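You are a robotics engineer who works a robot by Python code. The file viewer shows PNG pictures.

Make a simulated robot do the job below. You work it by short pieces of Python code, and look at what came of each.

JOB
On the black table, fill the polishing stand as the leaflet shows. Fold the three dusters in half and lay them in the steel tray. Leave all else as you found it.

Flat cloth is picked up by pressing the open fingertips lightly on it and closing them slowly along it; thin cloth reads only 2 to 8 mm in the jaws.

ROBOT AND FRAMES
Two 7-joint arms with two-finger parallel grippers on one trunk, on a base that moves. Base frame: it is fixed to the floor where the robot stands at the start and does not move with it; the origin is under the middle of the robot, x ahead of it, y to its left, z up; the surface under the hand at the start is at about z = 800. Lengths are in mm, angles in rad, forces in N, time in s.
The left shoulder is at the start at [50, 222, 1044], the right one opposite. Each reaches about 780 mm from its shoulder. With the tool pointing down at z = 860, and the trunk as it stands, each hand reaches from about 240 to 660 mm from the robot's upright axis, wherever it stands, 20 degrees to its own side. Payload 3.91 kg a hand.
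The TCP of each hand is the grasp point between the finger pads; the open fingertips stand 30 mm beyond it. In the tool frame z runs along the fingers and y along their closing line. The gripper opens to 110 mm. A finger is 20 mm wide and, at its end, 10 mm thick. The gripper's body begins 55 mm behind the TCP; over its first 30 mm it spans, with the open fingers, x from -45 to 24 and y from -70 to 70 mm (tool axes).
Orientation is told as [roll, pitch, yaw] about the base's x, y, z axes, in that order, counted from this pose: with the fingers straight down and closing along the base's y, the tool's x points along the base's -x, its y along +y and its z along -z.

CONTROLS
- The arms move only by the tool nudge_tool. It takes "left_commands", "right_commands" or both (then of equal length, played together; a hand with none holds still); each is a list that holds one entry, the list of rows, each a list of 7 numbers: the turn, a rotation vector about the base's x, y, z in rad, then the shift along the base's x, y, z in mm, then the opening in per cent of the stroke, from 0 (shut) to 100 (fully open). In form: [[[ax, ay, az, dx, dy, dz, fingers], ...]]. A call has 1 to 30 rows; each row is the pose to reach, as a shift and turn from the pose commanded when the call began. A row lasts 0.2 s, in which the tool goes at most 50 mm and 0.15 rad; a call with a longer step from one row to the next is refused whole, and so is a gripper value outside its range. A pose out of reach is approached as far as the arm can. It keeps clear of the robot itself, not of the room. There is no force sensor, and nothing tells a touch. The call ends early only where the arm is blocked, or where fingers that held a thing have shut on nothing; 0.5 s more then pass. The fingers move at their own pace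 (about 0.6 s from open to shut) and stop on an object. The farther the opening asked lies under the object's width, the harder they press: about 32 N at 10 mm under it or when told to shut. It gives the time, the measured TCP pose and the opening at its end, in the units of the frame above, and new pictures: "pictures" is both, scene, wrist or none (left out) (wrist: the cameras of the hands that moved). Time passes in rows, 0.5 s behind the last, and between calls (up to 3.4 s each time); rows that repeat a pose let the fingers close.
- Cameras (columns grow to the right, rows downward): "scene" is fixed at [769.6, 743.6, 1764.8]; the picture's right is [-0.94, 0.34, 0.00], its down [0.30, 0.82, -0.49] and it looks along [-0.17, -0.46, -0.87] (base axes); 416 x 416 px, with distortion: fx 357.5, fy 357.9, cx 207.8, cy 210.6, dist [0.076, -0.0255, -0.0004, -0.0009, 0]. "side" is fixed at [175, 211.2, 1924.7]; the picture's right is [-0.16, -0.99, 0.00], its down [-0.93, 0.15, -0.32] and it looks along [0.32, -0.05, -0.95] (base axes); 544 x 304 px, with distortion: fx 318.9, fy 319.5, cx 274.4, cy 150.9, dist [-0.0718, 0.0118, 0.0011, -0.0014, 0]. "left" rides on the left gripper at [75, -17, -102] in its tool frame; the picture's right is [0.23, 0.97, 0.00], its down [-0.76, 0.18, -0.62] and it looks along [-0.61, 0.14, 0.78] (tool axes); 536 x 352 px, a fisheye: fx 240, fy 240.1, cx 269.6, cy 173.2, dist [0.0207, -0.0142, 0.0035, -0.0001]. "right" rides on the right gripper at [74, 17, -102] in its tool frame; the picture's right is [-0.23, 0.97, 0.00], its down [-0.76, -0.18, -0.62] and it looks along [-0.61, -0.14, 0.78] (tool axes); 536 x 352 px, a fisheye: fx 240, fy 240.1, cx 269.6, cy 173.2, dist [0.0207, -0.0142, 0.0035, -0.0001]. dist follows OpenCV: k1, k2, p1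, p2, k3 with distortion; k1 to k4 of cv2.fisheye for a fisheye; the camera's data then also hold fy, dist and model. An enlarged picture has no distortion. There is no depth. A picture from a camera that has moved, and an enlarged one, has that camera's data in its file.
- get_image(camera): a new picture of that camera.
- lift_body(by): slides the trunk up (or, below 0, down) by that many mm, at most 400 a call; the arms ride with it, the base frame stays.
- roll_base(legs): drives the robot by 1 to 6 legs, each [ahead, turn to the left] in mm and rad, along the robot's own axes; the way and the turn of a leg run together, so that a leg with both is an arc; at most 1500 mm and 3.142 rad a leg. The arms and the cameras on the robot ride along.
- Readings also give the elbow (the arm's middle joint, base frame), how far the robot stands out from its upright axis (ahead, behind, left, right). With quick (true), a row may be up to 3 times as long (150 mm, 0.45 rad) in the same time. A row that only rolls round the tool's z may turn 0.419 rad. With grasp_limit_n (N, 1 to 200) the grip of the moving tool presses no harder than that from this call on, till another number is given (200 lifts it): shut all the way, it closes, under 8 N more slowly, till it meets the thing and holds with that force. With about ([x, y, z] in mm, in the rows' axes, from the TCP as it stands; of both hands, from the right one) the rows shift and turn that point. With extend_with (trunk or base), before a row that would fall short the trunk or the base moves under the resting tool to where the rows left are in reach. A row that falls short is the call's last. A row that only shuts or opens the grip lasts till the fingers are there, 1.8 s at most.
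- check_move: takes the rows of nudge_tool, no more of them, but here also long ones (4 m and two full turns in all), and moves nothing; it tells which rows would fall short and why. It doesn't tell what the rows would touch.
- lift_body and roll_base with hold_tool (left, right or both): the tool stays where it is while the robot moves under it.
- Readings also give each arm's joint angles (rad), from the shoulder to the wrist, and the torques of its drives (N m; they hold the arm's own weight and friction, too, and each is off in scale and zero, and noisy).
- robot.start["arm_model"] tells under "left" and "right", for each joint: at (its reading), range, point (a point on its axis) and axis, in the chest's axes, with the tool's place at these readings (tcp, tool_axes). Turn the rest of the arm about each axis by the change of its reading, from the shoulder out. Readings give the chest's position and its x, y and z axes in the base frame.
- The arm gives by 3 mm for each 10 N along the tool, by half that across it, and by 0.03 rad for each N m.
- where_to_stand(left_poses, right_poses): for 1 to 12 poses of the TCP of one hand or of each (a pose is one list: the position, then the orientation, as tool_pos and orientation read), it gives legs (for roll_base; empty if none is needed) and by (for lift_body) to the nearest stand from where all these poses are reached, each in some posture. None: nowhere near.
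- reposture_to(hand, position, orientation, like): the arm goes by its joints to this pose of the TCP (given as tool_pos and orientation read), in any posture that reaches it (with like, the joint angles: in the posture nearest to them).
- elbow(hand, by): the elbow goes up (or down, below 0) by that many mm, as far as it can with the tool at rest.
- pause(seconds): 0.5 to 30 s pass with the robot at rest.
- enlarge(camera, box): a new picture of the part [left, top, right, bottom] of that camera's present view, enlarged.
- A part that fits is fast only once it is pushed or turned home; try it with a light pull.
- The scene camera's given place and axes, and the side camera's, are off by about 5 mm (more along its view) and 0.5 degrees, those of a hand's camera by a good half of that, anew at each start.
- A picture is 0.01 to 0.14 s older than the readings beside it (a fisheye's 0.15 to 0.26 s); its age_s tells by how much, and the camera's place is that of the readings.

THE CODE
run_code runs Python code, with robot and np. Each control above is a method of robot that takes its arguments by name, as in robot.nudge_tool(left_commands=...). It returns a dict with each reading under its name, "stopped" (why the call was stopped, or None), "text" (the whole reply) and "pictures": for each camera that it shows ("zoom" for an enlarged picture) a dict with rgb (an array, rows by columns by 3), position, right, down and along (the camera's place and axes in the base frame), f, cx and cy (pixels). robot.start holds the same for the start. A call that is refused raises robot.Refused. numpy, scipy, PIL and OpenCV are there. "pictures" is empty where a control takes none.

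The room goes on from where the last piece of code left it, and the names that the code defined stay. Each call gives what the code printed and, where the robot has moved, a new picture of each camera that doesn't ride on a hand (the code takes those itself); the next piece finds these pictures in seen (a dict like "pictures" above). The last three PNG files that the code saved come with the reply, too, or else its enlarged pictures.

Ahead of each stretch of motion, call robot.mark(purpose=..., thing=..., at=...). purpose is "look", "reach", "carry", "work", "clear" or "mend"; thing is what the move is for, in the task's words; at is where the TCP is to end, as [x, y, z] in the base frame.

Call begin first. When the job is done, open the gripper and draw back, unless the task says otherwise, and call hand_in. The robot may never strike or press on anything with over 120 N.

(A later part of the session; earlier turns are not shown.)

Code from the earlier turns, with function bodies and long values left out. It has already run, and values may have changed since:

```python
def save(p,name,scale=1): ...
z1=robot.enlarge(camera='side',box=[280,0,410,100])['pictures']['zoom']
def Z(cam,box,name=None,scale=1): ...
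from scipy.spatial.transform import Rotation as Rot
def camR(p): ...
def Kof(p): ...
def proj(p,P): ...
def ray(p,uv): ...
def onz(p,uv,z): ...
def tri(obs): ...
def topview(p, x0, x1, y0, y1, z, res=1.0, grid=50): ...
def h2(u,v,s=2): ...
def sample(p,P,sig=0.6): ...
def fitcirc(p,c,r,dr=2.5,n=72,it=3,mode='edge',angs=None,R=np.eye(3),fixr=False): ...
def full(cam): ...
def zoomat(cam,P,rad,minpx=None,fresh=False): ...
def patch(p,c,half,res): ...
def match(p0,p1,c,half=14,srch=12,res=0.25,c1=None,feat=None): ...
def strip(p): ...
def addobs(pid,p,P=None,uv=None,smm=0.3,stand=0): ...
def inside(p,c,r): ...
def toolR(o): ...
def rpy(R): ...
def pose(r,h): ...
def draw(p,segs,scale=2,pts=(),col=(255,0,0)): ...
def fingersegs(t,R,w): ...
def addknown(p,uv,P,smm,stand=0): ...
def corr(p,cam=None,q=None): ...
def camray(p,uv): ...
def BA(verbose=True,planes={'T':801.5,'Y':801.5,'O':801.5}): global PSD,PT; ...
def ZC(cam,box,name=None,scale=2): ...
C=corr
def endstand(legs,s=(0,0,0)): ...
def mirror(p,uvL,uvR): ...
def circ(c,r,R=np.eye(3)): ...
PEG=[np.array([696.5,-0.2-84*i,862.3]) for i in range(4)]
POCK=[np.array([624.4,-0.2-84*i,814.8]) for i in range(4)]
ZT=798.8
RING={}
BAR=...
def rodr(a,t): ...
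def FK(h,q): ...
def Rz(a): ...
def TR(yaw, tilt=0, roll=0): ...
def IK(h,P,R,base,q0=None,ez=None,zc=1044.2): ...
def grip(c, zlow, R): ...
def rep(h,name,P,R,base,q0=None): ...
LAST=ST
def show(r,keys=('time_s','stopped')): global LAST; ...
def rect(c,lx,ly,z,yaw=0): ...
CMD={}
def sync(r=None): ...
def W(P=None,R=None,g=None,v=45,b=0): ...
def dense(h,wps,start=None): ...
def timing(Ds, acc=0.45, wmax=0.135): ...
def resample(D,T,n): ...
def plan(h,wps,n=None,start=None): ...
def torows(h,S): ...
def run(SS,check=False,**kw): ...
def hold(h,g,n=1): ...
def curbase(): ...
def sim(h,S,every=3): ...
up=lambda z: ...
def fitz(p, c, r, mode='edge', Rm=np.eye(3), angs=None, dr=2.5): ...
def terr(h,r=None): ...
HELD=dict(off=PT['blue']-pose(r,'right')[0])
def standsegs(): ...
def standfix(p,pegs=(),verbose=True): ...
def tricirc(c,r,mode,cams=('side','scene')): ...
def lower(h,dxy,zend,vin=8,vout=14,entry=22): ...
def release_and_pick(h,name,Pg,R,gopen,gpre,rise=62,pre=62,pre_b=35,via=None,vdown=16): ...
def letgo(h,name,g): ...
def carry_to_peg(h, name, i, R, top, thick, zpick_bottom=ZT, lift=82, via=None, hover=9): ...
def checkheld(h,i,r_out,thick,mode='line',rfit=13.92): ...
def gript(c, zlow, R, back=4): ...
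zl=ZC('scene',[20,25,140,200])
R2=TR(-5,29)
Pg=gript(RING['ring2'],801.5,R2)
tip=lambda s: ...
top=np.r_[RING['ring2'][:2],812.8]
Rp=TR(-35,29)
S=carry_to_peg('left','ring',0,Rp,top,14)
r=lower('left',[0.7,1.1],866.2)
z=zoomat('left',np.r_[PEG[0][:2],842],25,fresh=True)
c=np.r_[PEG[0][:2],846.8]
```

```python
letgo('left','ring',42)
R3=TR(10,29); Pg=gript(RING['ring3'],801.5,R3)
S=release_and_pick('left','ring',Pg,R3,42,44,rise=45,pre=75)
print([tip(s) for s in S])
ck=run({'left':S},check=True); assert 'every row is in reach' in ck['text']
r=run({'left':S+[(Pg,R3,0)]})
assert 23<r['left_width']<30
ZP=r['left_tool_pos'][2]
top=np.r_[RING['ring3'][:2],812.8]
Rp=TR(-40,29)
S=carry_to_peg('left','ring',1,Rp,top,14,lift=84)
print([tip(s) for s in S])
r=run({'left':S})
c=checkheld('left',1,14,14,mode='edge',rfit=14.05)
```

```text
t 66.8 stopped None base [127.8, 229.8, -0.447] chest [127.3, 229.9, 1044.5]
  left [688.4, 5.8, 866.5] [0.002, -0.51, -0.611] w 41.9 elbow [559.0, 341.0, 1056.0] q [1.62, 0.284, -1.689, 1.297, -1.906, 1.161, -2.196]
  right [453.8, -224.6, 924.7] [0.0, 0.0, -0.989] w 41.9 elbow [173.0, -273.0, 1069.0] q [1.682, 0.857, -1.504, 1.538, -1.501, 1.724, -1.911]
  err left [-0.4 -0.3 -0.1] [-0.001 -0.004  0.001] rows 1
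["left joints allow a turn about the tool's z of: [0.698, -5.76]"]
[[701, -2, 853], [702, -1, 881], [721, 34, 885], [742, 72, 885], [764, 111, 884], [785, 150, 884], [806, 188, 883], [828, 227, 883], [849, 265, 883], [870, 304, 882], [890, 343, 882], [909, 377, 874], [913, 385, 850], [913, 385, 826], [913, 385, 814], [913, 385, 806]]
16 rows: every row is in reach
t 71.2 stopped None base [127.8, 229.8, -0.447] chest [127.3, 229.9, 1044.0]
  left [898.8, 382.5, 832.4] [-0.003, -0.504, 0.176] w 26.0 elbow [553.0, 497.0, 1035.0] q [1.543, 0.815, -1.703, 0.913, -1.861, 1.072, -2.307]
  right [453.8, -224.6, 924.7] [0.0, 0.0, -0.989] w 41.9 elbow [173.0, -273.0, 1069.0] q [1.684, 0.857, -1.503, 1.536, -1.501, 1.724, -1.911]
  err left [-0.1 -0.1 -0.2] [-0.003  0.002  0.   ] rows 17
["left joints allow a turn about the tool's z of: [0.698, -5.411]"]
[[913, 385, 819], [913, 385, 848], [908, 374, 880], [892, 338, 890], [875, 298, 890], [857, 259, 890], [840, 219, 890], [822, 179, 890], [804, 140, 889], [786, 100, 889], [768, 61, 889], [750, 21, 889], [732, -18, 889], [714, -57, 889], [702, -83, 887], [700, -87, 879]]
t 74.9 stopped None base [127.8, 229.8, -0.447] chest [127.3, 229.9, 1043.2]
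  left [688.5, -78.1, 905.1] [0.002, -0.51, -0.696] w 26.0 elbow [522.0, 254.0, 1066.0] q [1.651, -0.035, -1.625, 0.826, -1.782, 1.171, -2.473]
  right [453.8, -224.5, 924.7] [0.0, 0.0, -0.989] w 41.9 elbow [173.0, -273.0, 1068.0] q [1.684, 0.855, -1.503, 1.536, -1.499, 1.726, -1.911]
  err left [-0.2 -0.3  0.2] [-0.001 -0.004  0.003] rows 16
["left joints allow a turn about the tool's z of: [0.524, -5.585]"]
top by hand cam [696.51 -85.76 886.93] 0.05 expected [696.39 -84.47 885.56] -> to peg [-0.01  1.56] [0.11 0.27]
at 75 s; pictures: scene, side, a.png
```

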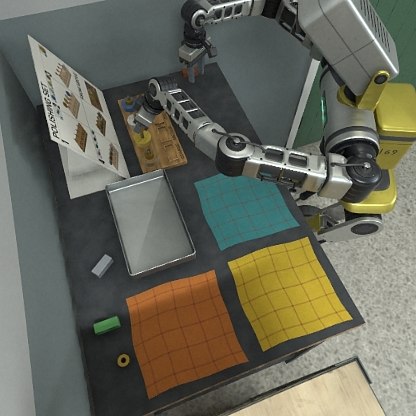

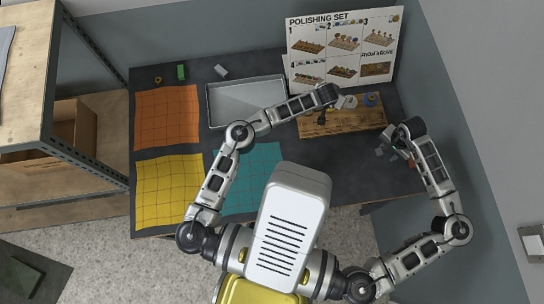

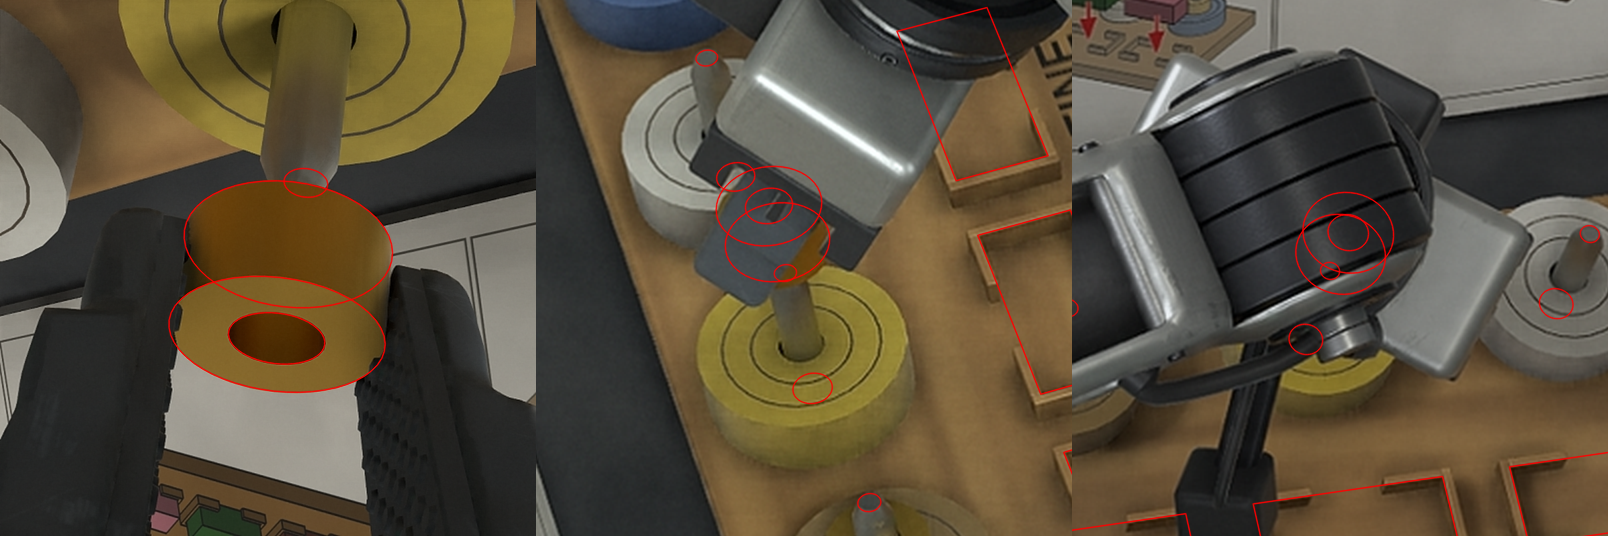

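```python
r=lower('left',[0.1,0.7],ZP+33.4)
assert abs(terr('left')[2])<1.5
letgo('left','ring',42)
R4=TR(22,45); Pg=gript(RING['ring4'],801.5,R4)
S=release_and_pick('left','ring',Pg,R4,42,44,rise=48,pre=78)
print([tip(s) for s in S])
ck=run({'left':S},check=True); assert 'every row is in reach' in ck['text']
r=run({'left':S+[(Pg,R4,0)]})
assert 23<r['left_width']<30
ZP=r['left_tool_pos'][2]
top=np.r_[RING['ring4'][:2],812.8]
Rp=TR(-50,45)
S=carry_to_peg('left','ring',2,Rp,top,14,lift=84)
print([tip(s) for s in S])
ck=run({'left':S},check=True); assert 'every row is in reach' in ck['text']
r=run({'left':S})
c=checkheld('left',2,14,14,mode='edge',rfit=14.05)
```

```text
t 76.2 stopped None base [127.8, 229.8, -0.447] chest [127.3, 230.0, 1043.2]
  left [688.7, -77.1, 866.3] [0.002, -0.51, -0.696] w 26.0 elbow [524.0, 255.0, 1047.0] q [1.588, -0.028, -1.66, 0.838, -1.819, 1.11, -2.442]
  right [453.8, -224.6, 924.8] [0.0, 0.0, -0.989] w 41.9 elbow [173.0, -273.0, 1068.0] q [1.684, 0.857, -1.503, 1.536, -1.499, 1.726, -1.911]
  err left [-0.1  0.   0.7] [-0.001 -0.004  0.003] rows 5
["left joints allow a turn about the tool's z of: [0.524, -5.585]"]
t 76.8 stopped None base [127.8, 229.8, -0.447] chest [127.3, 229.9, 1043.2]
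  left [688.7, -77.1, 865.1] [0.002, -0.51, -0.696] w 42.0 elbow [524.0, 255.0, 1046.0] q [1.587, -0.028, -1.662, 0.84, -1.82, 1.107, -2.442]
  right [453.8, -224.6, 924.7] [0.0, 0.0, -0.989] w 41.9 elbow [173.0, -273.0, 1068.0] q [1.684, 0.857, -1.503, 1.536, -1.499, 1.726, -1.911]
  err left [-0.1  0.  -0.5] [-0.001 -0.004  0.003] rows 1
["left joints allow a turn about the tool's z of: [0.524, -5.585]"]
[[700, -86, 853], [700, -85, 882], [714, -47, 887], [730, -4, 887], [745, 39, 887], [761, 82, 887], [776, 125, 887], [791, 169, 887], [806, 212, 887], [821, 256, 887], [836, 299, 887], [851, 343, 887], [866, 386, 887], [881, 430, 887], [895, 473, 887], [910, 517, 887], [923, 556, 880], [926, 567, 855], [926, 567, 830], [926, 567, 817], [926, 567, 809]]
21 rows: every row is in reach
t 82.1 stopped None base [127.8, 229.8, -0.447] chest [127.3, 229.9, 1043.6]
  left [906.3, 558.3, 829.7] [0.003, -0.785, 0.382] w 25.9 elbow [512.0, 581.0, 1034.0] q [1.543, 1.127, -1.836, 1.033, -2.135, 0.808, -2.054]
  right [453.8, -224.6, 924.7] [0.0, 0.0, -0.989] w 41.9 elbow [173.0, -273.0, 1069.0] q [1.684, 0.857, -1.503, 1.536, -1.501, 1.726, -1.911]
  err left [-0.1 -0.4 -0.1] [0.002 0.001 0.   ] rows 22
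["left joints allow a turn about the tool's z of: [1.047, -5.236]"]
[[926, 567, 822], [926, 566, 852], [922, 552, 885], [910, 511, 892], [898, 468, 892], [885, 425, 892], [872, 381, 892], [859, 338, 892], [846, 295, 892], [833, 251, 892], [819, 208, 892], [806, 165, 892], [792, 122, 892], [779, 78, 892], [765, 35, 891], [751, -8, 891], [737, -51, 891], [723, -94, 891], [710, -136, 891], [700, -165, 890], [698, -170, 881]]
21 rows: every row is in reach
t 86.9 stopped None base [127.8, 229.8, -0.447] chest [127.4, 229.9, 1044.2]
  left [683.5, -154.2, 902.3] [0.002, -0.784, -0.874] w 25.9 elbow [499.0, 220.0, 1045.0] q [1.578, -0.171, -1.628, 0.675, -1.918, 0.843, -2.564]
  right [453.9, -224.6, 924.7] [0.0, 0.0, -0.989] w 41.9 elbow [173.0, -273.0, 1069.0] q [1.682, 0.857, -1.503, 1.538, -1.501, 1.724, -1.911]
  err left [-1.   0.   0.1] [ 0.002 -0.     0.   ] rows 21
["left joints allow a turn about the tool's z of: [0.349, -5.76]"]
top by hand cam [ 700.35 -173.7   883.63] 0.47 expected [ 695.54 -168.12  885.38] -> to peg [-3.85  5.5 ] [ 0.96 -0.08]
at 87 s; pictures: scene, side, a.png
```

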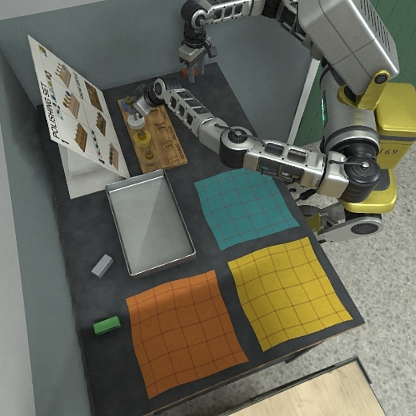

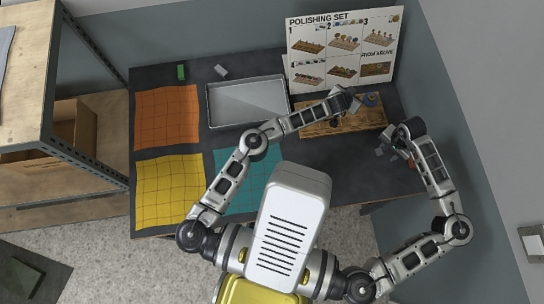

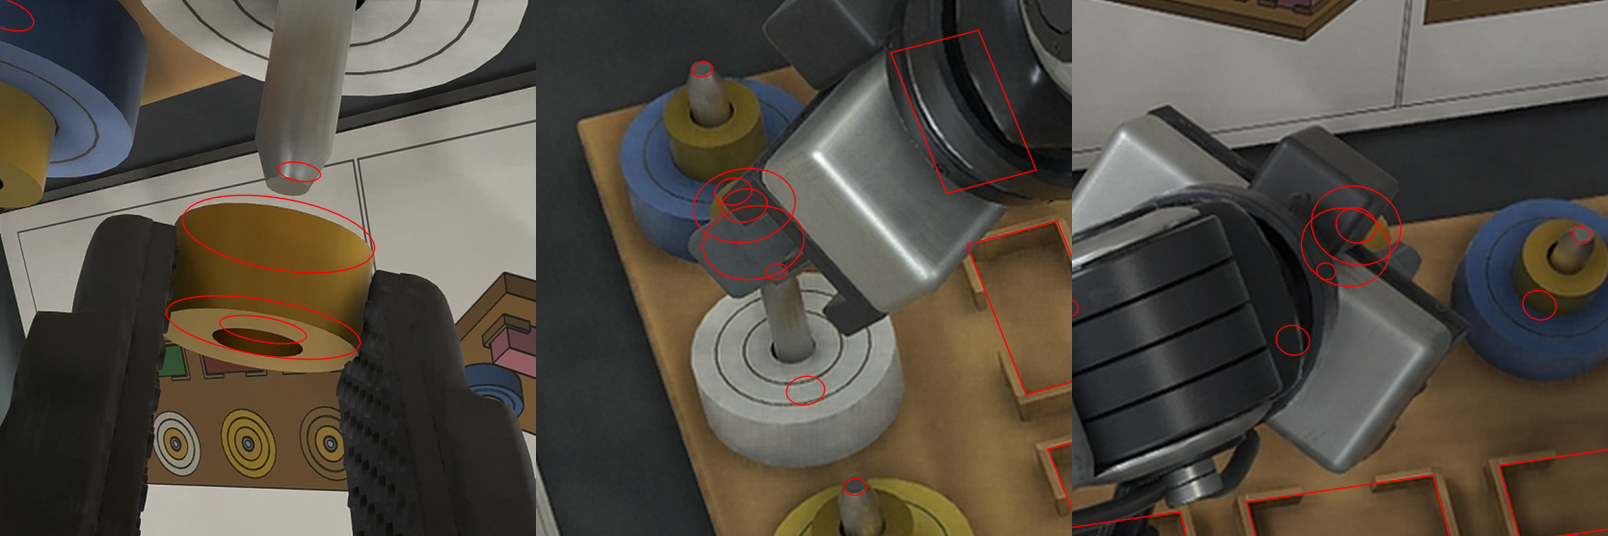

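```python
t,R=pose(LAST,'left'); c0=t+R@HELD['tool']
segs=standsegs()+[circ(c0,14),circ(c0,6.25),circ(c0-up(14),14)]
z=zoomat('left',c0-up(12),22,fresh=True); z2=zoomat('scene',PEG[2]+up(10),20); z3=zoomat('side',PEG[2]+up(10),20)
a=draw(C(z),segs,2); save(a,'a.png')
def crop(z,P,segs,s=4,n=300):
    im=draw(C(z),segs,s); u,v=(proj(C(z),P)[0]*s).astype(int); im=np.pad(im,((n,n),(n,n),(0,0))); return im[v:v+2*n,u:u+2*n]
save(np.hstack([crop(z2,c0-up(10),segs),crop(z2,c0-up(10),[]),crop(z3,c0-up(10),segs)]),'b.png')
```

```text
at 87 s; pictures: a.png, b.png
```

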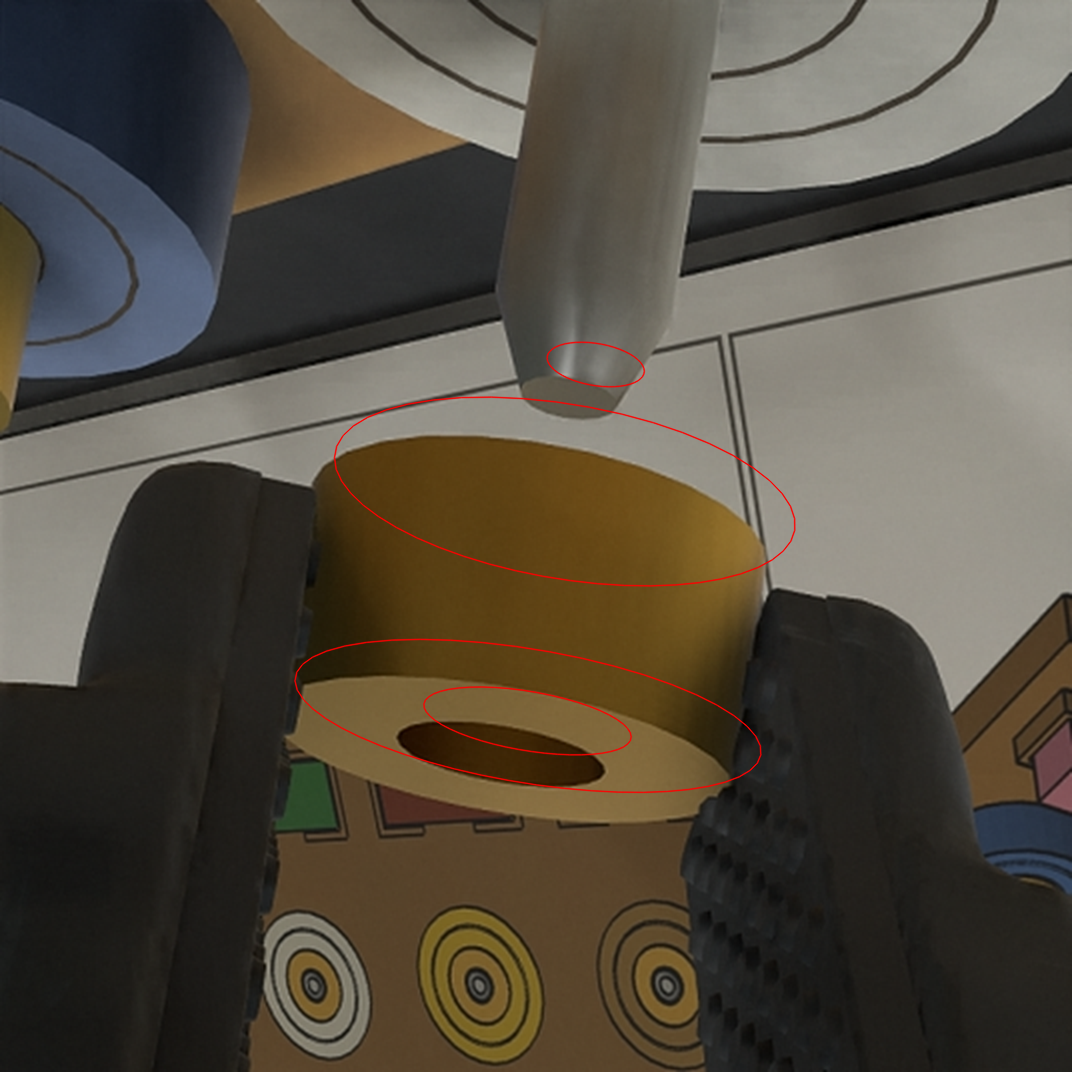

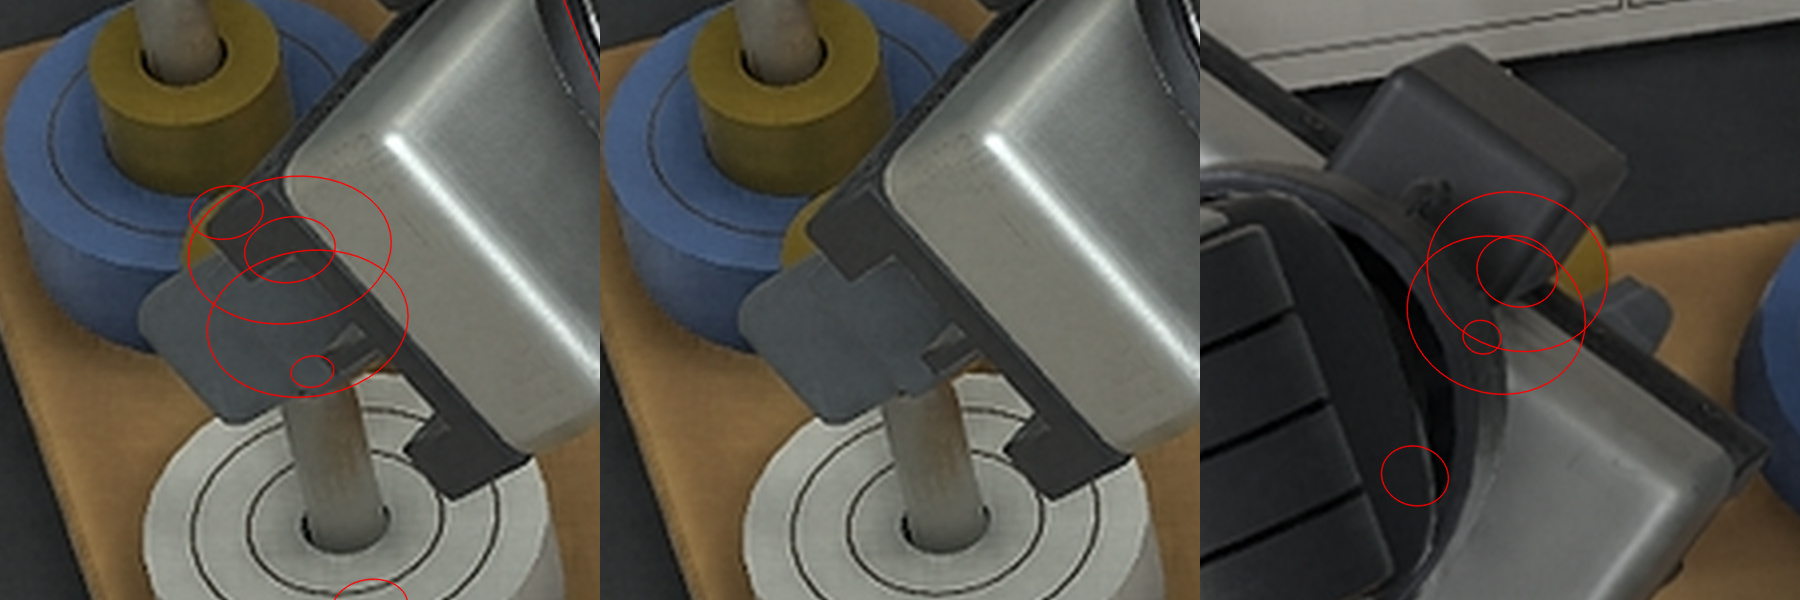

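```python
r=lower('left',[0.8,0.0],ZP+33.7)
assert abs(terr('left')[2])<1.8
z=zoomat('left',np.r_[PEG[2][:2],842],25,fresh=True); c=np.r_[PEG[2][:2],846.8]
save(draw(C(z),standsegs()+[circ(c,14),circ(c-up(14),14),circ(c-up(14),29)],1),'a.png')
b2_=curbase(); q0=[1.6,.4,-1.6,1,-1.6,1.2,0.5]
R=TR(218.3,-43); rep('left','grey flipped',grip(BAR['grey'][0]-6*np.array([.785,.62]),808.5,R),R,b2_,q0)
R=TR(38.3,43); rep('left','grey',grip(BAR['grey'][0]-6*np.array([.785,.62]),808.5,R),R,b2_)
R=TR(90,-43); q=rep('left','pock1 flipped',grip(POCK[0],825,R),R,b2_,q0)
R=TR(180,-41); rep('left','green',grip(BAR['green'][0],808.5,R),R,b2_,q0)
R=TR(90,-41); q=rep('left','pock3',grip(POCK[2],825,R),R,b2_,q0)
```

```text
t 88.1 stopped None base [127.8, 229.9, -0.447] chest [127.0, 230.1, 1044.3]
  left [684.5, -154.4, 863.7] [0.002, -0.782, -0.874] w 25.9 elbow [495.0, 216.0, 1025.0] q [1.51, -0.188, -1.66, 0.635, -1.948, 0.778, -2.555]
  right [453.5, -224.5, 924.9] [0.002, 0.0, -0.989] w 41.9 elbow [173.0, -273.0, 1069.0] q [1.682, 0.857, -1.503, 1.538, -1.501, 1.724, -1.911]
  err left [-0.8 -0.2  0.4] [0.004 0.001 0.   ] rows 5
["left joints allow a turn about the tool's z of: [0.349, -5.76]"]
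l grey flipped err  0.0 d 570 elbow [ 563.  374. 1015.] q [ 1.47  0.4  -1.65  0.62 -2.29  1.31  1.5 ]
l grey       err  0.0 d 570 elbow [ 563.  374. 1015.] q [ 1.47  0.4  -1.65  0.62 -2.29  1.31 -1.64]
l pock1 flipped err  0.0 d 444 elbow [ 565.  431. 1023.] q [ 1.5   0.59 -1.63  1.57 -1.49  0.73 -0.21]
l green      err  0.0 d 538 elbow [ 526.  556. 1018.] q [ 1.41  1.03 -1.53  0.96 -1.93  0.79  0.53]
l pock3      err  0.0 d 563 elbow [ 514.  242. 1026.] q [ 1.52 -0.08 -1.66  0.72 -1.25  0.8  -0.46]
at 88 s; pictures: scene, side, a.png
```

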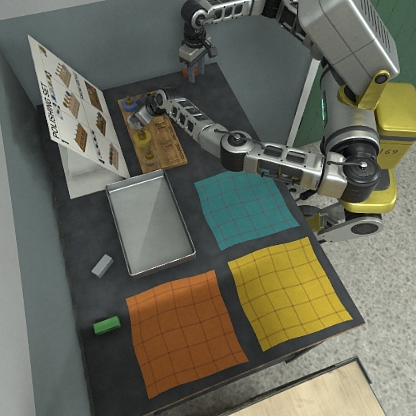

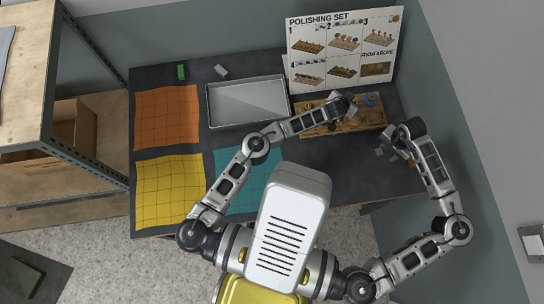

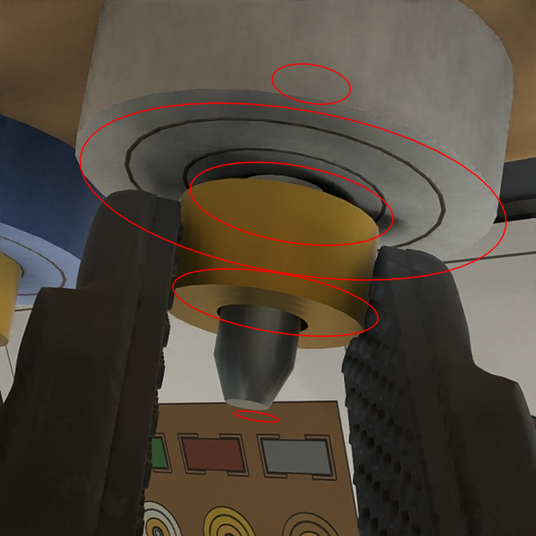

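```python
letgo('left','ring',42)
def boxpts(x0,x1,y0,y1,z0,z1,st=8):
    g=lambda a,b:np.linspace(a,b,max(2,int(np.ceil(abs(b-a)/st))+1))
    return np.array([[x,y,z] for x in g(x0,x1) for y in g(y0,y1) for z in g(z0,z1)])
def handpts(h,g):
    s=-17 if h=='left' else 17; w=g/2
    P=[boxpts(-10,10,w,w+10,10,30,5),boxpts(-10,10,-w-10,-w,10,30,5),boxpts(-12,12,w,w+17,-55,10),boxpts(-12,12,-w-17,-w,-55,10),
       boxpts(-26,26,-72,72,-115,-55,14),boxpts(-48,0,-28,28,-125,-55,14),boxpts(-45,45,-45,45,-230,-115,22),boxpts(55,105,s-24,s+24,-135,-90,12)]
    return np.vstack(P)
BOXES={'table':[315,1015,-385,695,700,ZT],'board':[581,729,-298,47,790,815],'pockets':[607,641,-286,34,790,823],
 'tray n':[666,672,63,376,790,839],'tray f':[853,859,63,376,790,839],'tray r':[666,859,63,69,790,839],'tray l':[666,859,370,376,790,839],
 'wall':[-2000,2000,-600,-400,0,2000],'farwall':[1018,1200,-600,2000,0,2000],'shelf':[535,1020,742,1500,0,1250]}
for i in range(4):
    y=PEG[i][1]; BOXES[f'wheel{i}']=[667,726,y-29,y+29,790,833]; BOXES[f'ring{i}']=[682,711,y-14,y+14,790,847]; BOXES[f'peg{i}']=[691,702,y-6,y+6,790,863]
def clearance(h,S,skip=(),extra=None,top=4):
    res={}
    for k,(P,R,g) in enumerate(S):
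        X=P+handpts(h,g)@R.T
        for n,b in {**BOXES,**(extra or {})}.items():
            if n in skip: continue
            lo=np.array(b[0::2]);hi=np.array(b[1::2]); d=np.linalg.norm(np.maximum(0,np.maximum(lo-X,X-hi)),axis=1).min()
            if d<res.get(n,(1e9,))[0]: res[n]=(round(float(d),1),k)
        m=(X[:,1]<55)&(X[:,2]<1070)
        if m.any():
            d=((766-X[m,0])*0.848+(X[m,2]-799)*0.53).min()
            if d<res.get('leaflet',(1e9,))[0]: res['leaflet']=(round(float(d),1),k)
    print(h,'clear',sorted(res.items(),key=lambda a:a[1][0])[:top])
def TS(a,t,s): return TR(a,t)@Rz(-np.radians(s))
def vias(P0,P1,o0,o1,n,g=None,arc=0,u0=0.,u1=1.,b=60):
    out=[]
    for u in np.linspace(0,1,n+1)[1:-1]:
        w=np.clip((u-u0)/(u1-u0),0,1); o=np.array(o0)+(np.array(o1)-o0)*w
        out.append(W(P0+(P1-P0)*u+up(arc*4*u*(1-u)),TS(*o),g,b=b))
    return out
Rg=TS(0,41,180); Pg=grip(BAR['green'][0],808.5,Rg)
P0=CMD['left'][0]
S=release_and_pick('left','green bar',Pg,Rg,42,42,rise=55,pre=72,via=vias(P0+up(55),Pg+up(72),(-50,45,0),(0,41,180),8,arc=25,u0=0.05))
print([tip(s) for s in S]); clearance('left',S,top=6); sim('left',S,2); ck=run({'left':S},check=True)
```

```text
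t 88.7 stopped None base [127.9, 229.8, -0.447] chest [127.3, 229.9, 1044.2]
  left [685.0, -154.3, 863.7] [0.002, -0.782, -0.874] w 41.9 elbow [496.0, 217.0, 1025.0] q [1.51, -0.187, -1.66, 0.639, -1.948, 0.778, -2.555]
  right [453.8, -224.6, 924.7] [0.0, 0.0, -0.989] w 41.9 elbow [173.0, -273.0, 1069.0] q [1.682, 0.857, -1.503, 1.538, -1.501, 1.724, -1.911]
  err left [-0.3 -0.1  0.4] [0.004 0.001 0.   ] rows 1
["left joints allow a turn about the tool's z of: [0.349, -5.76]"]
[[699, -170, 855], [699, -170, 883], [708, -148, 900], [721, -114, 904], [732, -87, 907], [741, -63, 909], [749, -42, 911], [757, -21, 912], [766, 0, 914], [774, 21, 915], [782, 42, 916], [790, 63, 916], [798, 84, 917], [806, 105, 917], [814, 126, 917], [822, 147, 917], [830, 168, 916], [838, 189, 916], [846, 209, 915], [854, 230, 914], [862, 251, 913], [870, 272, 911], [878, 293, 909], [886, 314, 908], [893, 335, 905], [901, 356, 903], [909, 377, 901], [917, 398, 898], [925, 419, 895], [932, 440, 892], [940, 460, 883], [944, 471, 860], [944, 471, 836], [944, 471, 823], [944, 471, 815]]
left clear [('ring2', (2.8, 0)), ('table', (9.7, 34)), ('peg2', (12.6, 0)), ('wheel2', (15.1, 0)), ('peg1', (29.3, 0)), ('wheel1', (31.9, 0))]
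left elbow y 218.0 563.0 qmin [ 1.41 -0.18 -1.66  0.66 -2.06  0.79 -2.55] qmax [ 1.68  1.06 -1.53  1.47 -1.87  1.06  0.53] err 0.0
35 rows: left hand would fall short: row 23 (row 23: joint 7 at its end (1 is at the shoulder); short by 14.0 mm and 3.683 rad; another posture of the arm reaches the last pose; with extend_with the robot looks for a place from which the rows are in reach)
at 89 s; pictures: scene, side
```

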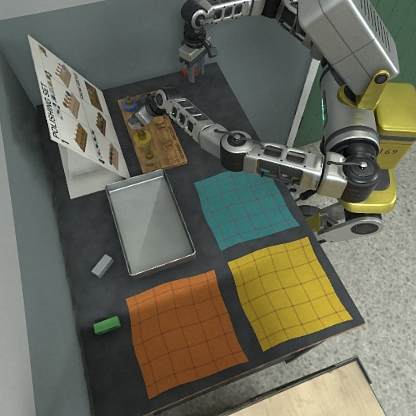

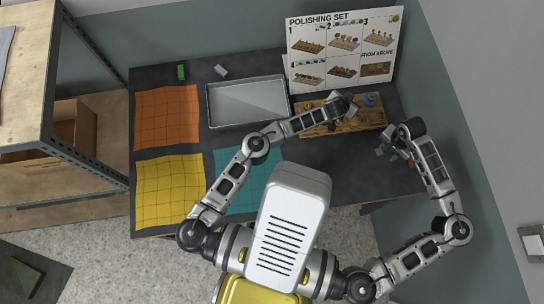

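```python
def torows(h,S):
    P0,R0_=CMD[h]; rows=[]; prev=np.zeros(3)
    for P,R,g in S:
        v=Rot.from_matrix(R@R0_.T).as_rotvec(); n=np.linalg.norm(v)
        if n>1e-6:
            v2=v*(1-2*np.pi/n)
            if np.linalg.norm(v2-prev)<np.linalg.norm(v-prev): v=v2
        prev=v; rows.append(list(map(float,np.r_[v,P-P0,np.clip(g/1.1,0,100)])))
    return rows
def steps(h,S):
    r=np.array([[0]*6+[0]]+torows(h,S)); d=np.diff(r,axis=0); return np.linalg.norm(d[:,:3],axis=1).max().round(3),np.linalg.norm(d[:,3:6],axis=1).max().round(1)
wps=[W(P0+up(55),v=30,b=12)]+vias(P0+up(55),Pg+up(72),(-50,45,0),(0,41,180),8,arc=25,u0=0.05)+[W(Pg+up(72),Rg,42,b=25),W(Pg+up(40))]
D=dense('left',wps); T=timing([D],acc=0.6,wmax=0.145); S=resample(D,T,int(np.ceil(T[-1])))
print(len(S),steps('left',S)); clearance('left',S); ck=run({'left':S},check=True)
```

```text
30 (np.float64(0.157), np.float64(36.8))
left clear [('ring2', (5.4, 0)), ('peg2', (12.6, 0)), ('wheel2', (18.7, 0)), ('peg1', (31.6, 0))]
30 rows: every row is in reach
at 89 s; pictures: scene, side
```

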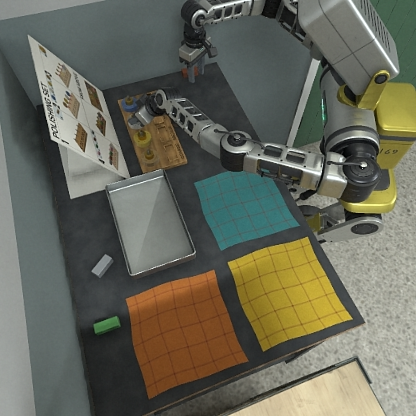

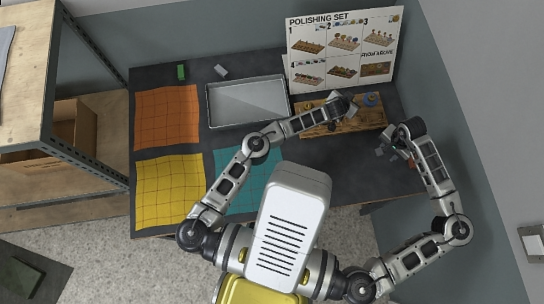

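```python
try:
    r=run({'left':S})
except robot.Refused as e:
    print('refused',e)
    T=timing([D],acc=0.6,wmax=0.132); S=resample(D,T,int(np.ceil(T[-1]))); r=run({'left':S})
def barsegs(c,yaw,z0,H=24,L=60,Wd=24):
    a=rect(c,L,Wd,z0,yaw); b=rect(c,L,Wd,z0+H,yaw); return [a,b]+[np.array([a[i],b[i]]) for i in range(4)]
z=zoomat('left',np.r_[BAR['green'][0],815],45,fresh=True); t,R=pose(r,'left')
save(draw(C(z),barsegs(*BAR['green'],ZT)+fingersegs(t,R,42)),'a.png')
```

```text
t 95.2 stopped None base [127.8, 229.8, -0.447] chest [127.3, 229.9, 1041.7]
  left [924.5, 470.7, 877.5] [-0.002, 0.716, 3.138] w 41.9 elbow [525.0, 557.0, 1007.0] q [1.319, 1.025, -1.19, 0.981, -2.061, 0.974, 0.45]
  right [453.8, -224.6, 924.7] [0.0, 0.0, -0.989] w 41.9 elbow [173.0, -273.0, 1068.0] q [1.688, 0.855, -1.501, 1.534, -1.499, 1.73, -1.911]
  err left [ 0.6  0.1 -0.2] [ 0.002 -0.    -0.002] rows 30
["left joints allow a turn about the tool's z of: [3.491, -2.618]"]
at 95 s; pictures: scene, side, a.png
```

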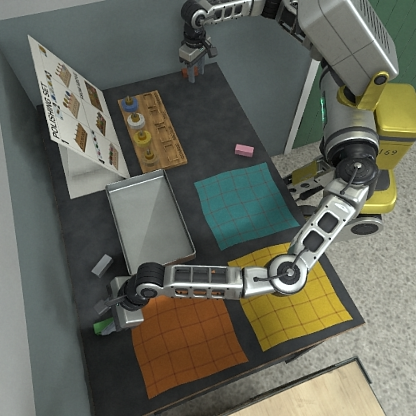

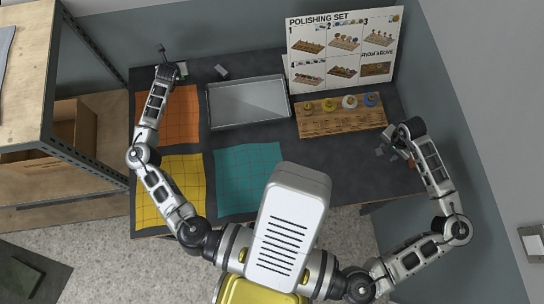

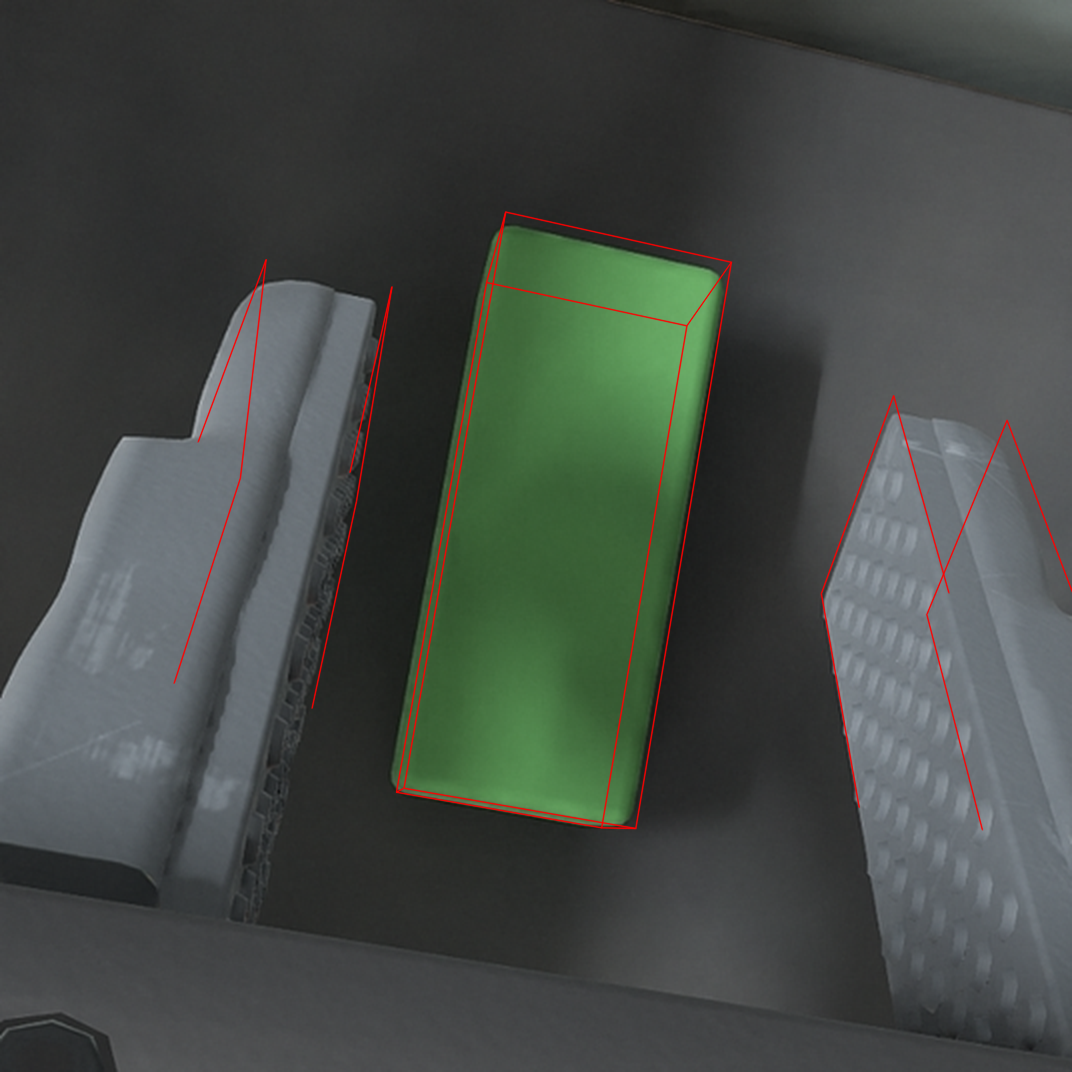

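```python
Pg2=Pg-terr('left')*[1,1,0]
S=plan('left',[W(Pg2+up(12),v=20,b=3),W(Pg2,v=9)])
r=run({'left':S+[(Pg2,Rg,0)]})
assert 20<r['left_width']<26
def holdbar(h,name):
    t,Rt=pose(LAST,h); c=np.r_[BAR[name][0],ZT]; HELD['tool']=(c-t)@Rt; HELD['Rbar']=Rt.T@Rz(BAR[name][1]); HELD['zp']=t[2]
def barnow(h):
    t,R=pose(LAST,h); Rb=R@HELD['Rbar']; return t+R@HELD['tool'],np.arctan2(Rb[1,0],Rb[0,0])
holdbar('left','green'); print(HELD)
HELD['tool'][1]=0
Rp=TS(-90,41,180); Ph=POCK[2]+up(14)-Rp@HELD['tool']
robot.mark(purpose='carry',thing='green bar',at=(Ph-up(14)).round().tolist())
P0=CMD['left'][0]; A=P0+up(75); B=Ph+up(38); M=np.array([640,130,B[2]+12])
S=plan('left',[W(A,v=35,b=40),W(M,TS(-62,41,180),b=120),W(B,Rp,b=25),W(Ph+up(3),v=16,b=1),W(Ph,v=2)])
print([tip(s) for s in S]); clearance('left',[(a,b,24) for a,b,c in S],top=6); sim('left',S,2); ck=run({'left':S},check=True)
```

```text
t 96.9 stopped None base [127.8, 229.8, -0.447] chest [127.3, 229.9, 1044.1]
  left [923.0, 470.0, 837.5] [0.002, 0.714, 3.14] w 24.1 elbow [523.0, 556.0, 996.0] q [1.253, 1.018, -1.234, 0.965, -2.054, 0.873, 0.487]
  right [453.7, -224.7, 924.7] [0.0, 0.0, -0.989] w 41.9 elbow [173.0, -273.0, 1069.0] q [1.682, 0.857, -1.503, 1.536, -1.501, 1.724, -1.911]
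  err left [-0.3 -0.5 -0.2] [-0.002  0.002 -0.003] rows 5
["left joints allow a turn about the tool's z of: [3.491, -2.618]"]
{'off': array([ -0.42297802,   0.02552568, -14.89607035]), 'tool': array([-9.77548246, -0.71828053, 42.73562935]), 'Rpick': array([[-0.65640039, -0.37474301,  0.6547566 ],
       [-0.26369812,  0.9271263 ,  0.26627078],
       [-0.70682518,  0.00212216, -0.70738509]]), 'Rbar': array([[ 0.75574752, -0.00120365,  0.654862  ],
       [-0.00290237, -0.99999465,  0.0015115 ],
       [ 0.65485667, -0.00304296, -0.75574697]]), 'zp': np.float64(837.5)}
[[943, 471, 828], [943, 470, 859], [928, 452, 888], [900, 416, 891], [872, 380, 891], [843, 344, 892], [814, 309, 892], [784, 273, 893], [755, 237, 893], [725, 202, 894], [698, 165, 894], [676, 125, 893], [658, 83, 893], [646, 39, 891], [639, -5, 890], [635, -49, 888], [631, -94, 886], [627, -137, 884], [625, -166, 873], [624, -167, 857], [624, -167, 847], [624, -167, 845]]
left clear [('pockets', (15.3, 21)), ('wheel2', (21.3, 21)), ('table', (22.9, 0)), ('board', (23.3, 21)), ('peg1', (29.0, 21)), ('ring2', (30.5, 21))]
left elbow y 244.0 597.0 qmin [ 1.45 -0.07 -1.67  0.74 -1.92  0.82 -0.43] qmax [ 1.68  1.19 -1.55  1.93 -1.26  0.94  0.57] err 0.0
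22 rows: every row is in reach
at 97 s; pictures: scene, side
```

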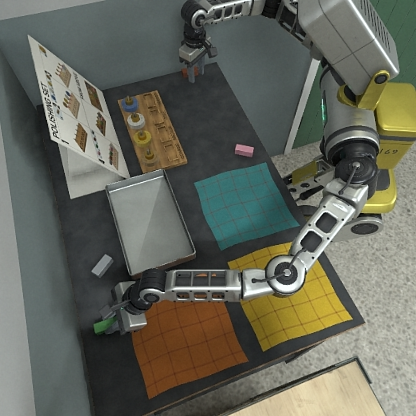

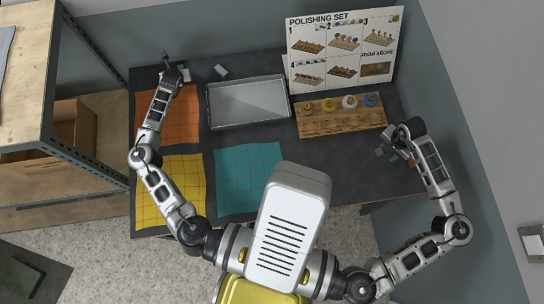

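```python
r=run({'left':S+[S[-1]]})
def checkbar(h,i):
    c,yaw=barnow(h); print('bar',c.round(2),np.degrees(yaw).round(2),'to pocket',(POCK[i]-c).round(2))
    segs=barsegs(c,yaw,c[2])[:2]
    z=zoomat(h,c+up(8),48,fresh=True); im=draw(C(z),segs); im2=draw(C(z),standsegs(),col=(0,255,255)); base_=draw(C(z),[])
    m=(im2!=base_).any(2); im[m]=im2[m]; save(im,'a.png')
    z2=zoomat('scene',c,30); z3=zoomat('side',c,30)
    save(np.hstack([crop(z2,c,segs+standsegs(),3,330),crop(z3,c,segs+standsegs(),3,330)]),'b.png')
    return z,c,yaw
z,c,yaw=checkbar('left',2)
```

```text
t 101.6 stopped None base [127.8, 229.8, -0.447] chest [127.4, 229.9, 1042.4]
  left [623.8, -147.5, 867.5] [0.002, 0.717, 1.569] w 24.1 elbow [511.0, 243.0, 994.0] q [1.384, -0.087, -1.253, 0.745, -1.674, 0.983, -0.41]
  right [453.9, -224.6, 924.7] [0.0, 0.0, -0.989] w 41.9 elbow [173.0, -273.0, 1068.0] q [1.686, 0.855, -1.503, 1.536, -1.499, 1.728, -1.911]
  err left [-0.6  0.   0. ] [-0.001  0.002 -0.003] rows 23
["left joints allow a turn about the tool's z of: [2.443, -3.316]"]
bar [ 623.68 -168.21  828.86] -90.01 to pocket [  0.72   0.01 -14.06]
at 102 s; pictures: scene, side, a.png, b.png
```

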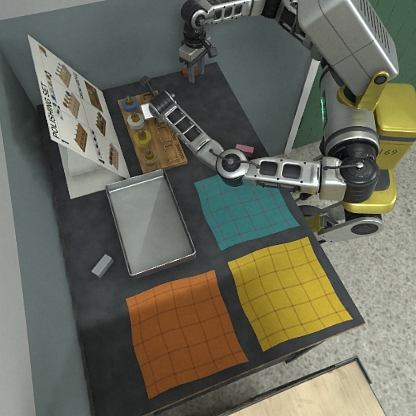

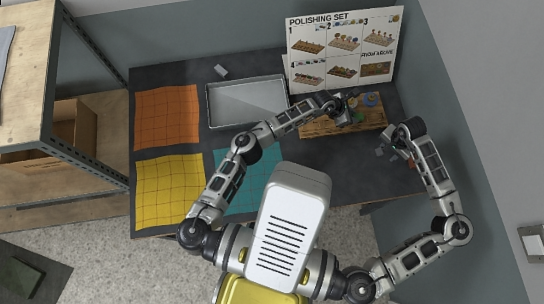

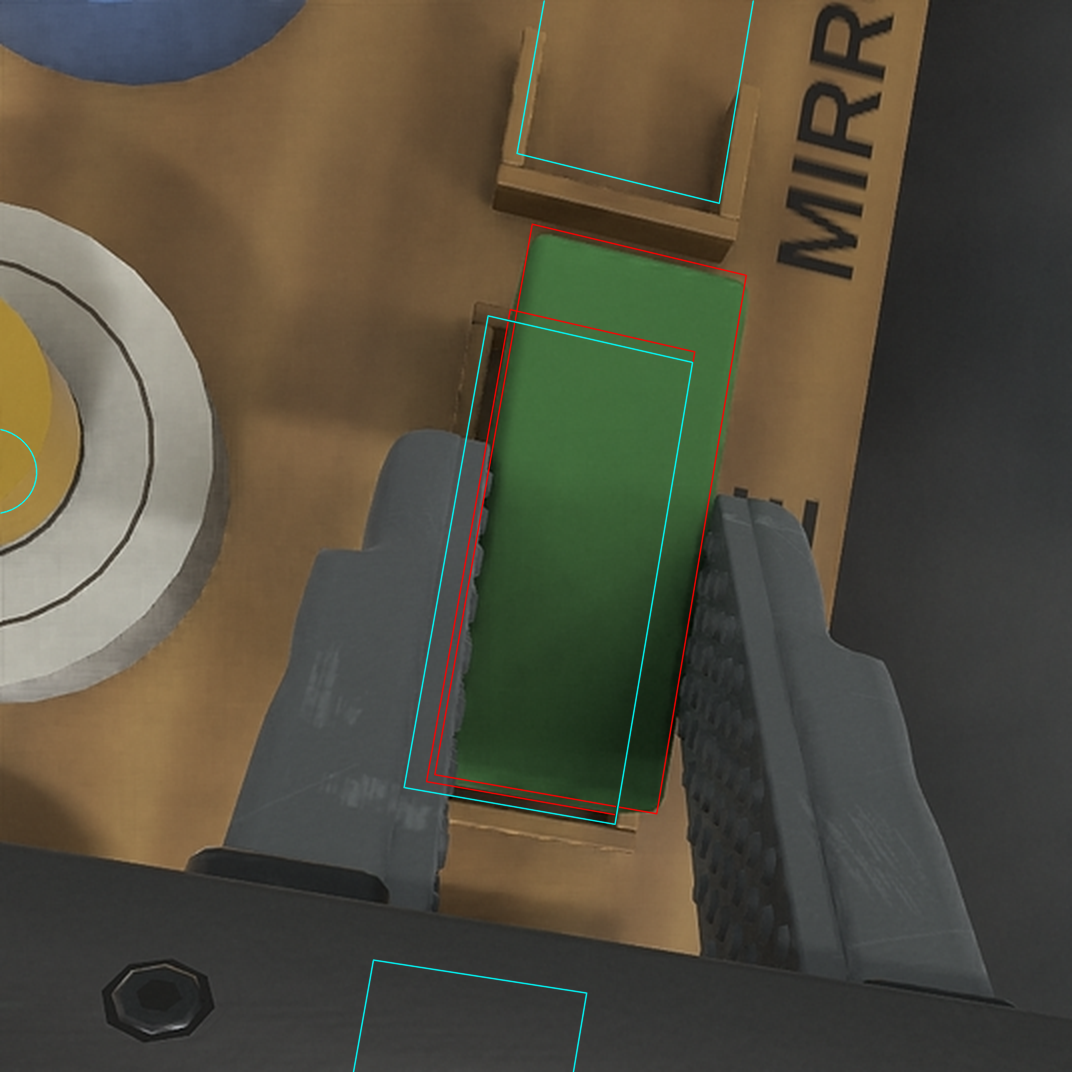

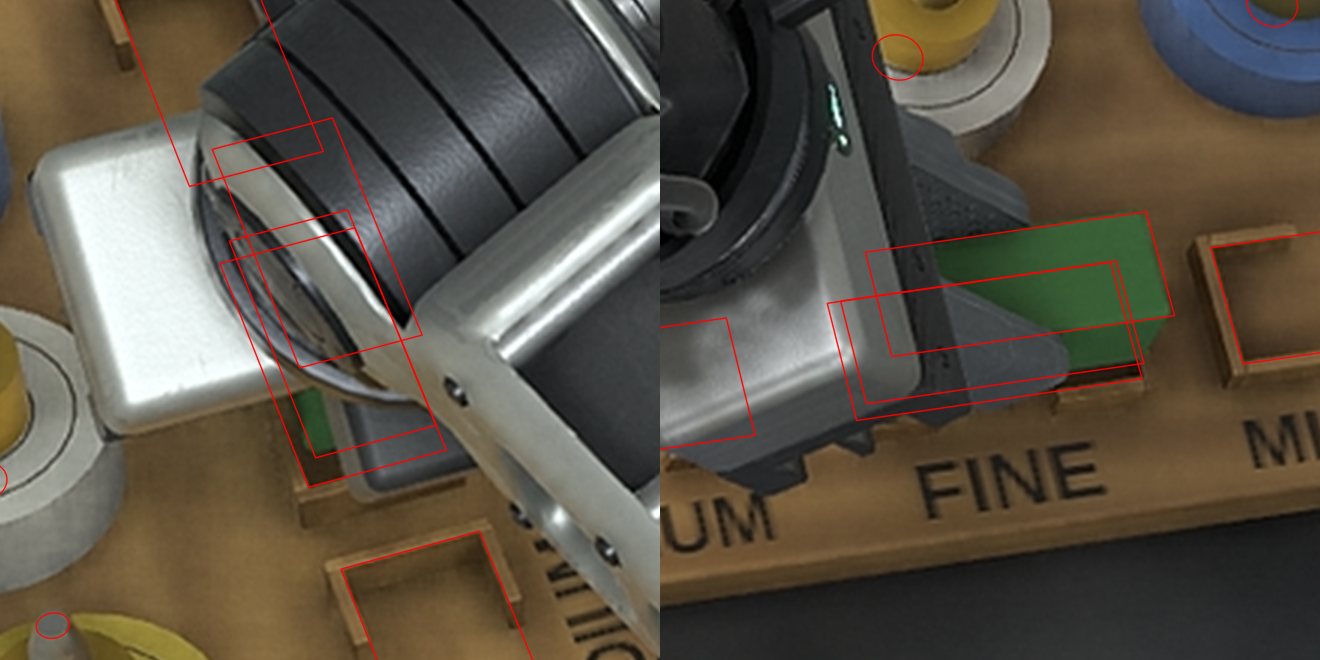

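```python
def lowerbar(h,dxy,zend):
    P0=CMD[h][0]; e=terr(h)[2]; P1=P0+np.r_[dxy,-2.5]
    S=plan(h,[W(P1,v=3,b=1),W(np.r_[P1[:2],zend-e],v=3.5)]); return run({h:S})
r=lowerbar('left',[0.5,0.2],HELD['zp']+15.8)
z,c,yaw=checkbar('left',2)
```

```text
t 102.9 stopped None base [127.8, 229.8, -0.447] chest [127.3, 230.0, 1042.4]
  left [624.9, -147.1, 853.5] [0.004, 0.717, 1.571] w 24.1 elbow [510.0, 242.0, 987.0] q [1.361, -0.091, -1.257, 0.728, -1.676, 0.962, -0.431]
  right [453.7, -224.5, 924.7] [0.0, 0.0, -0.989] w 41.9 elbow [173.0, -273.0, 1068.0] q [1.686, 0.855, -1.503, 1.536, -1.499, 1.728, -1.911]
  err left [0.  0.2 0.2] [-0.001  0.003 -0.002] rows 5
["left joints allow a turn about the tool's z of: [2.443, -3.491]"]
bar [ 624.73 -167.81  814.86] -89.97 to pocket [-0.33 -0.39 -0.06]
at 103 s; pictures: scene, side, a.png, b.png
```

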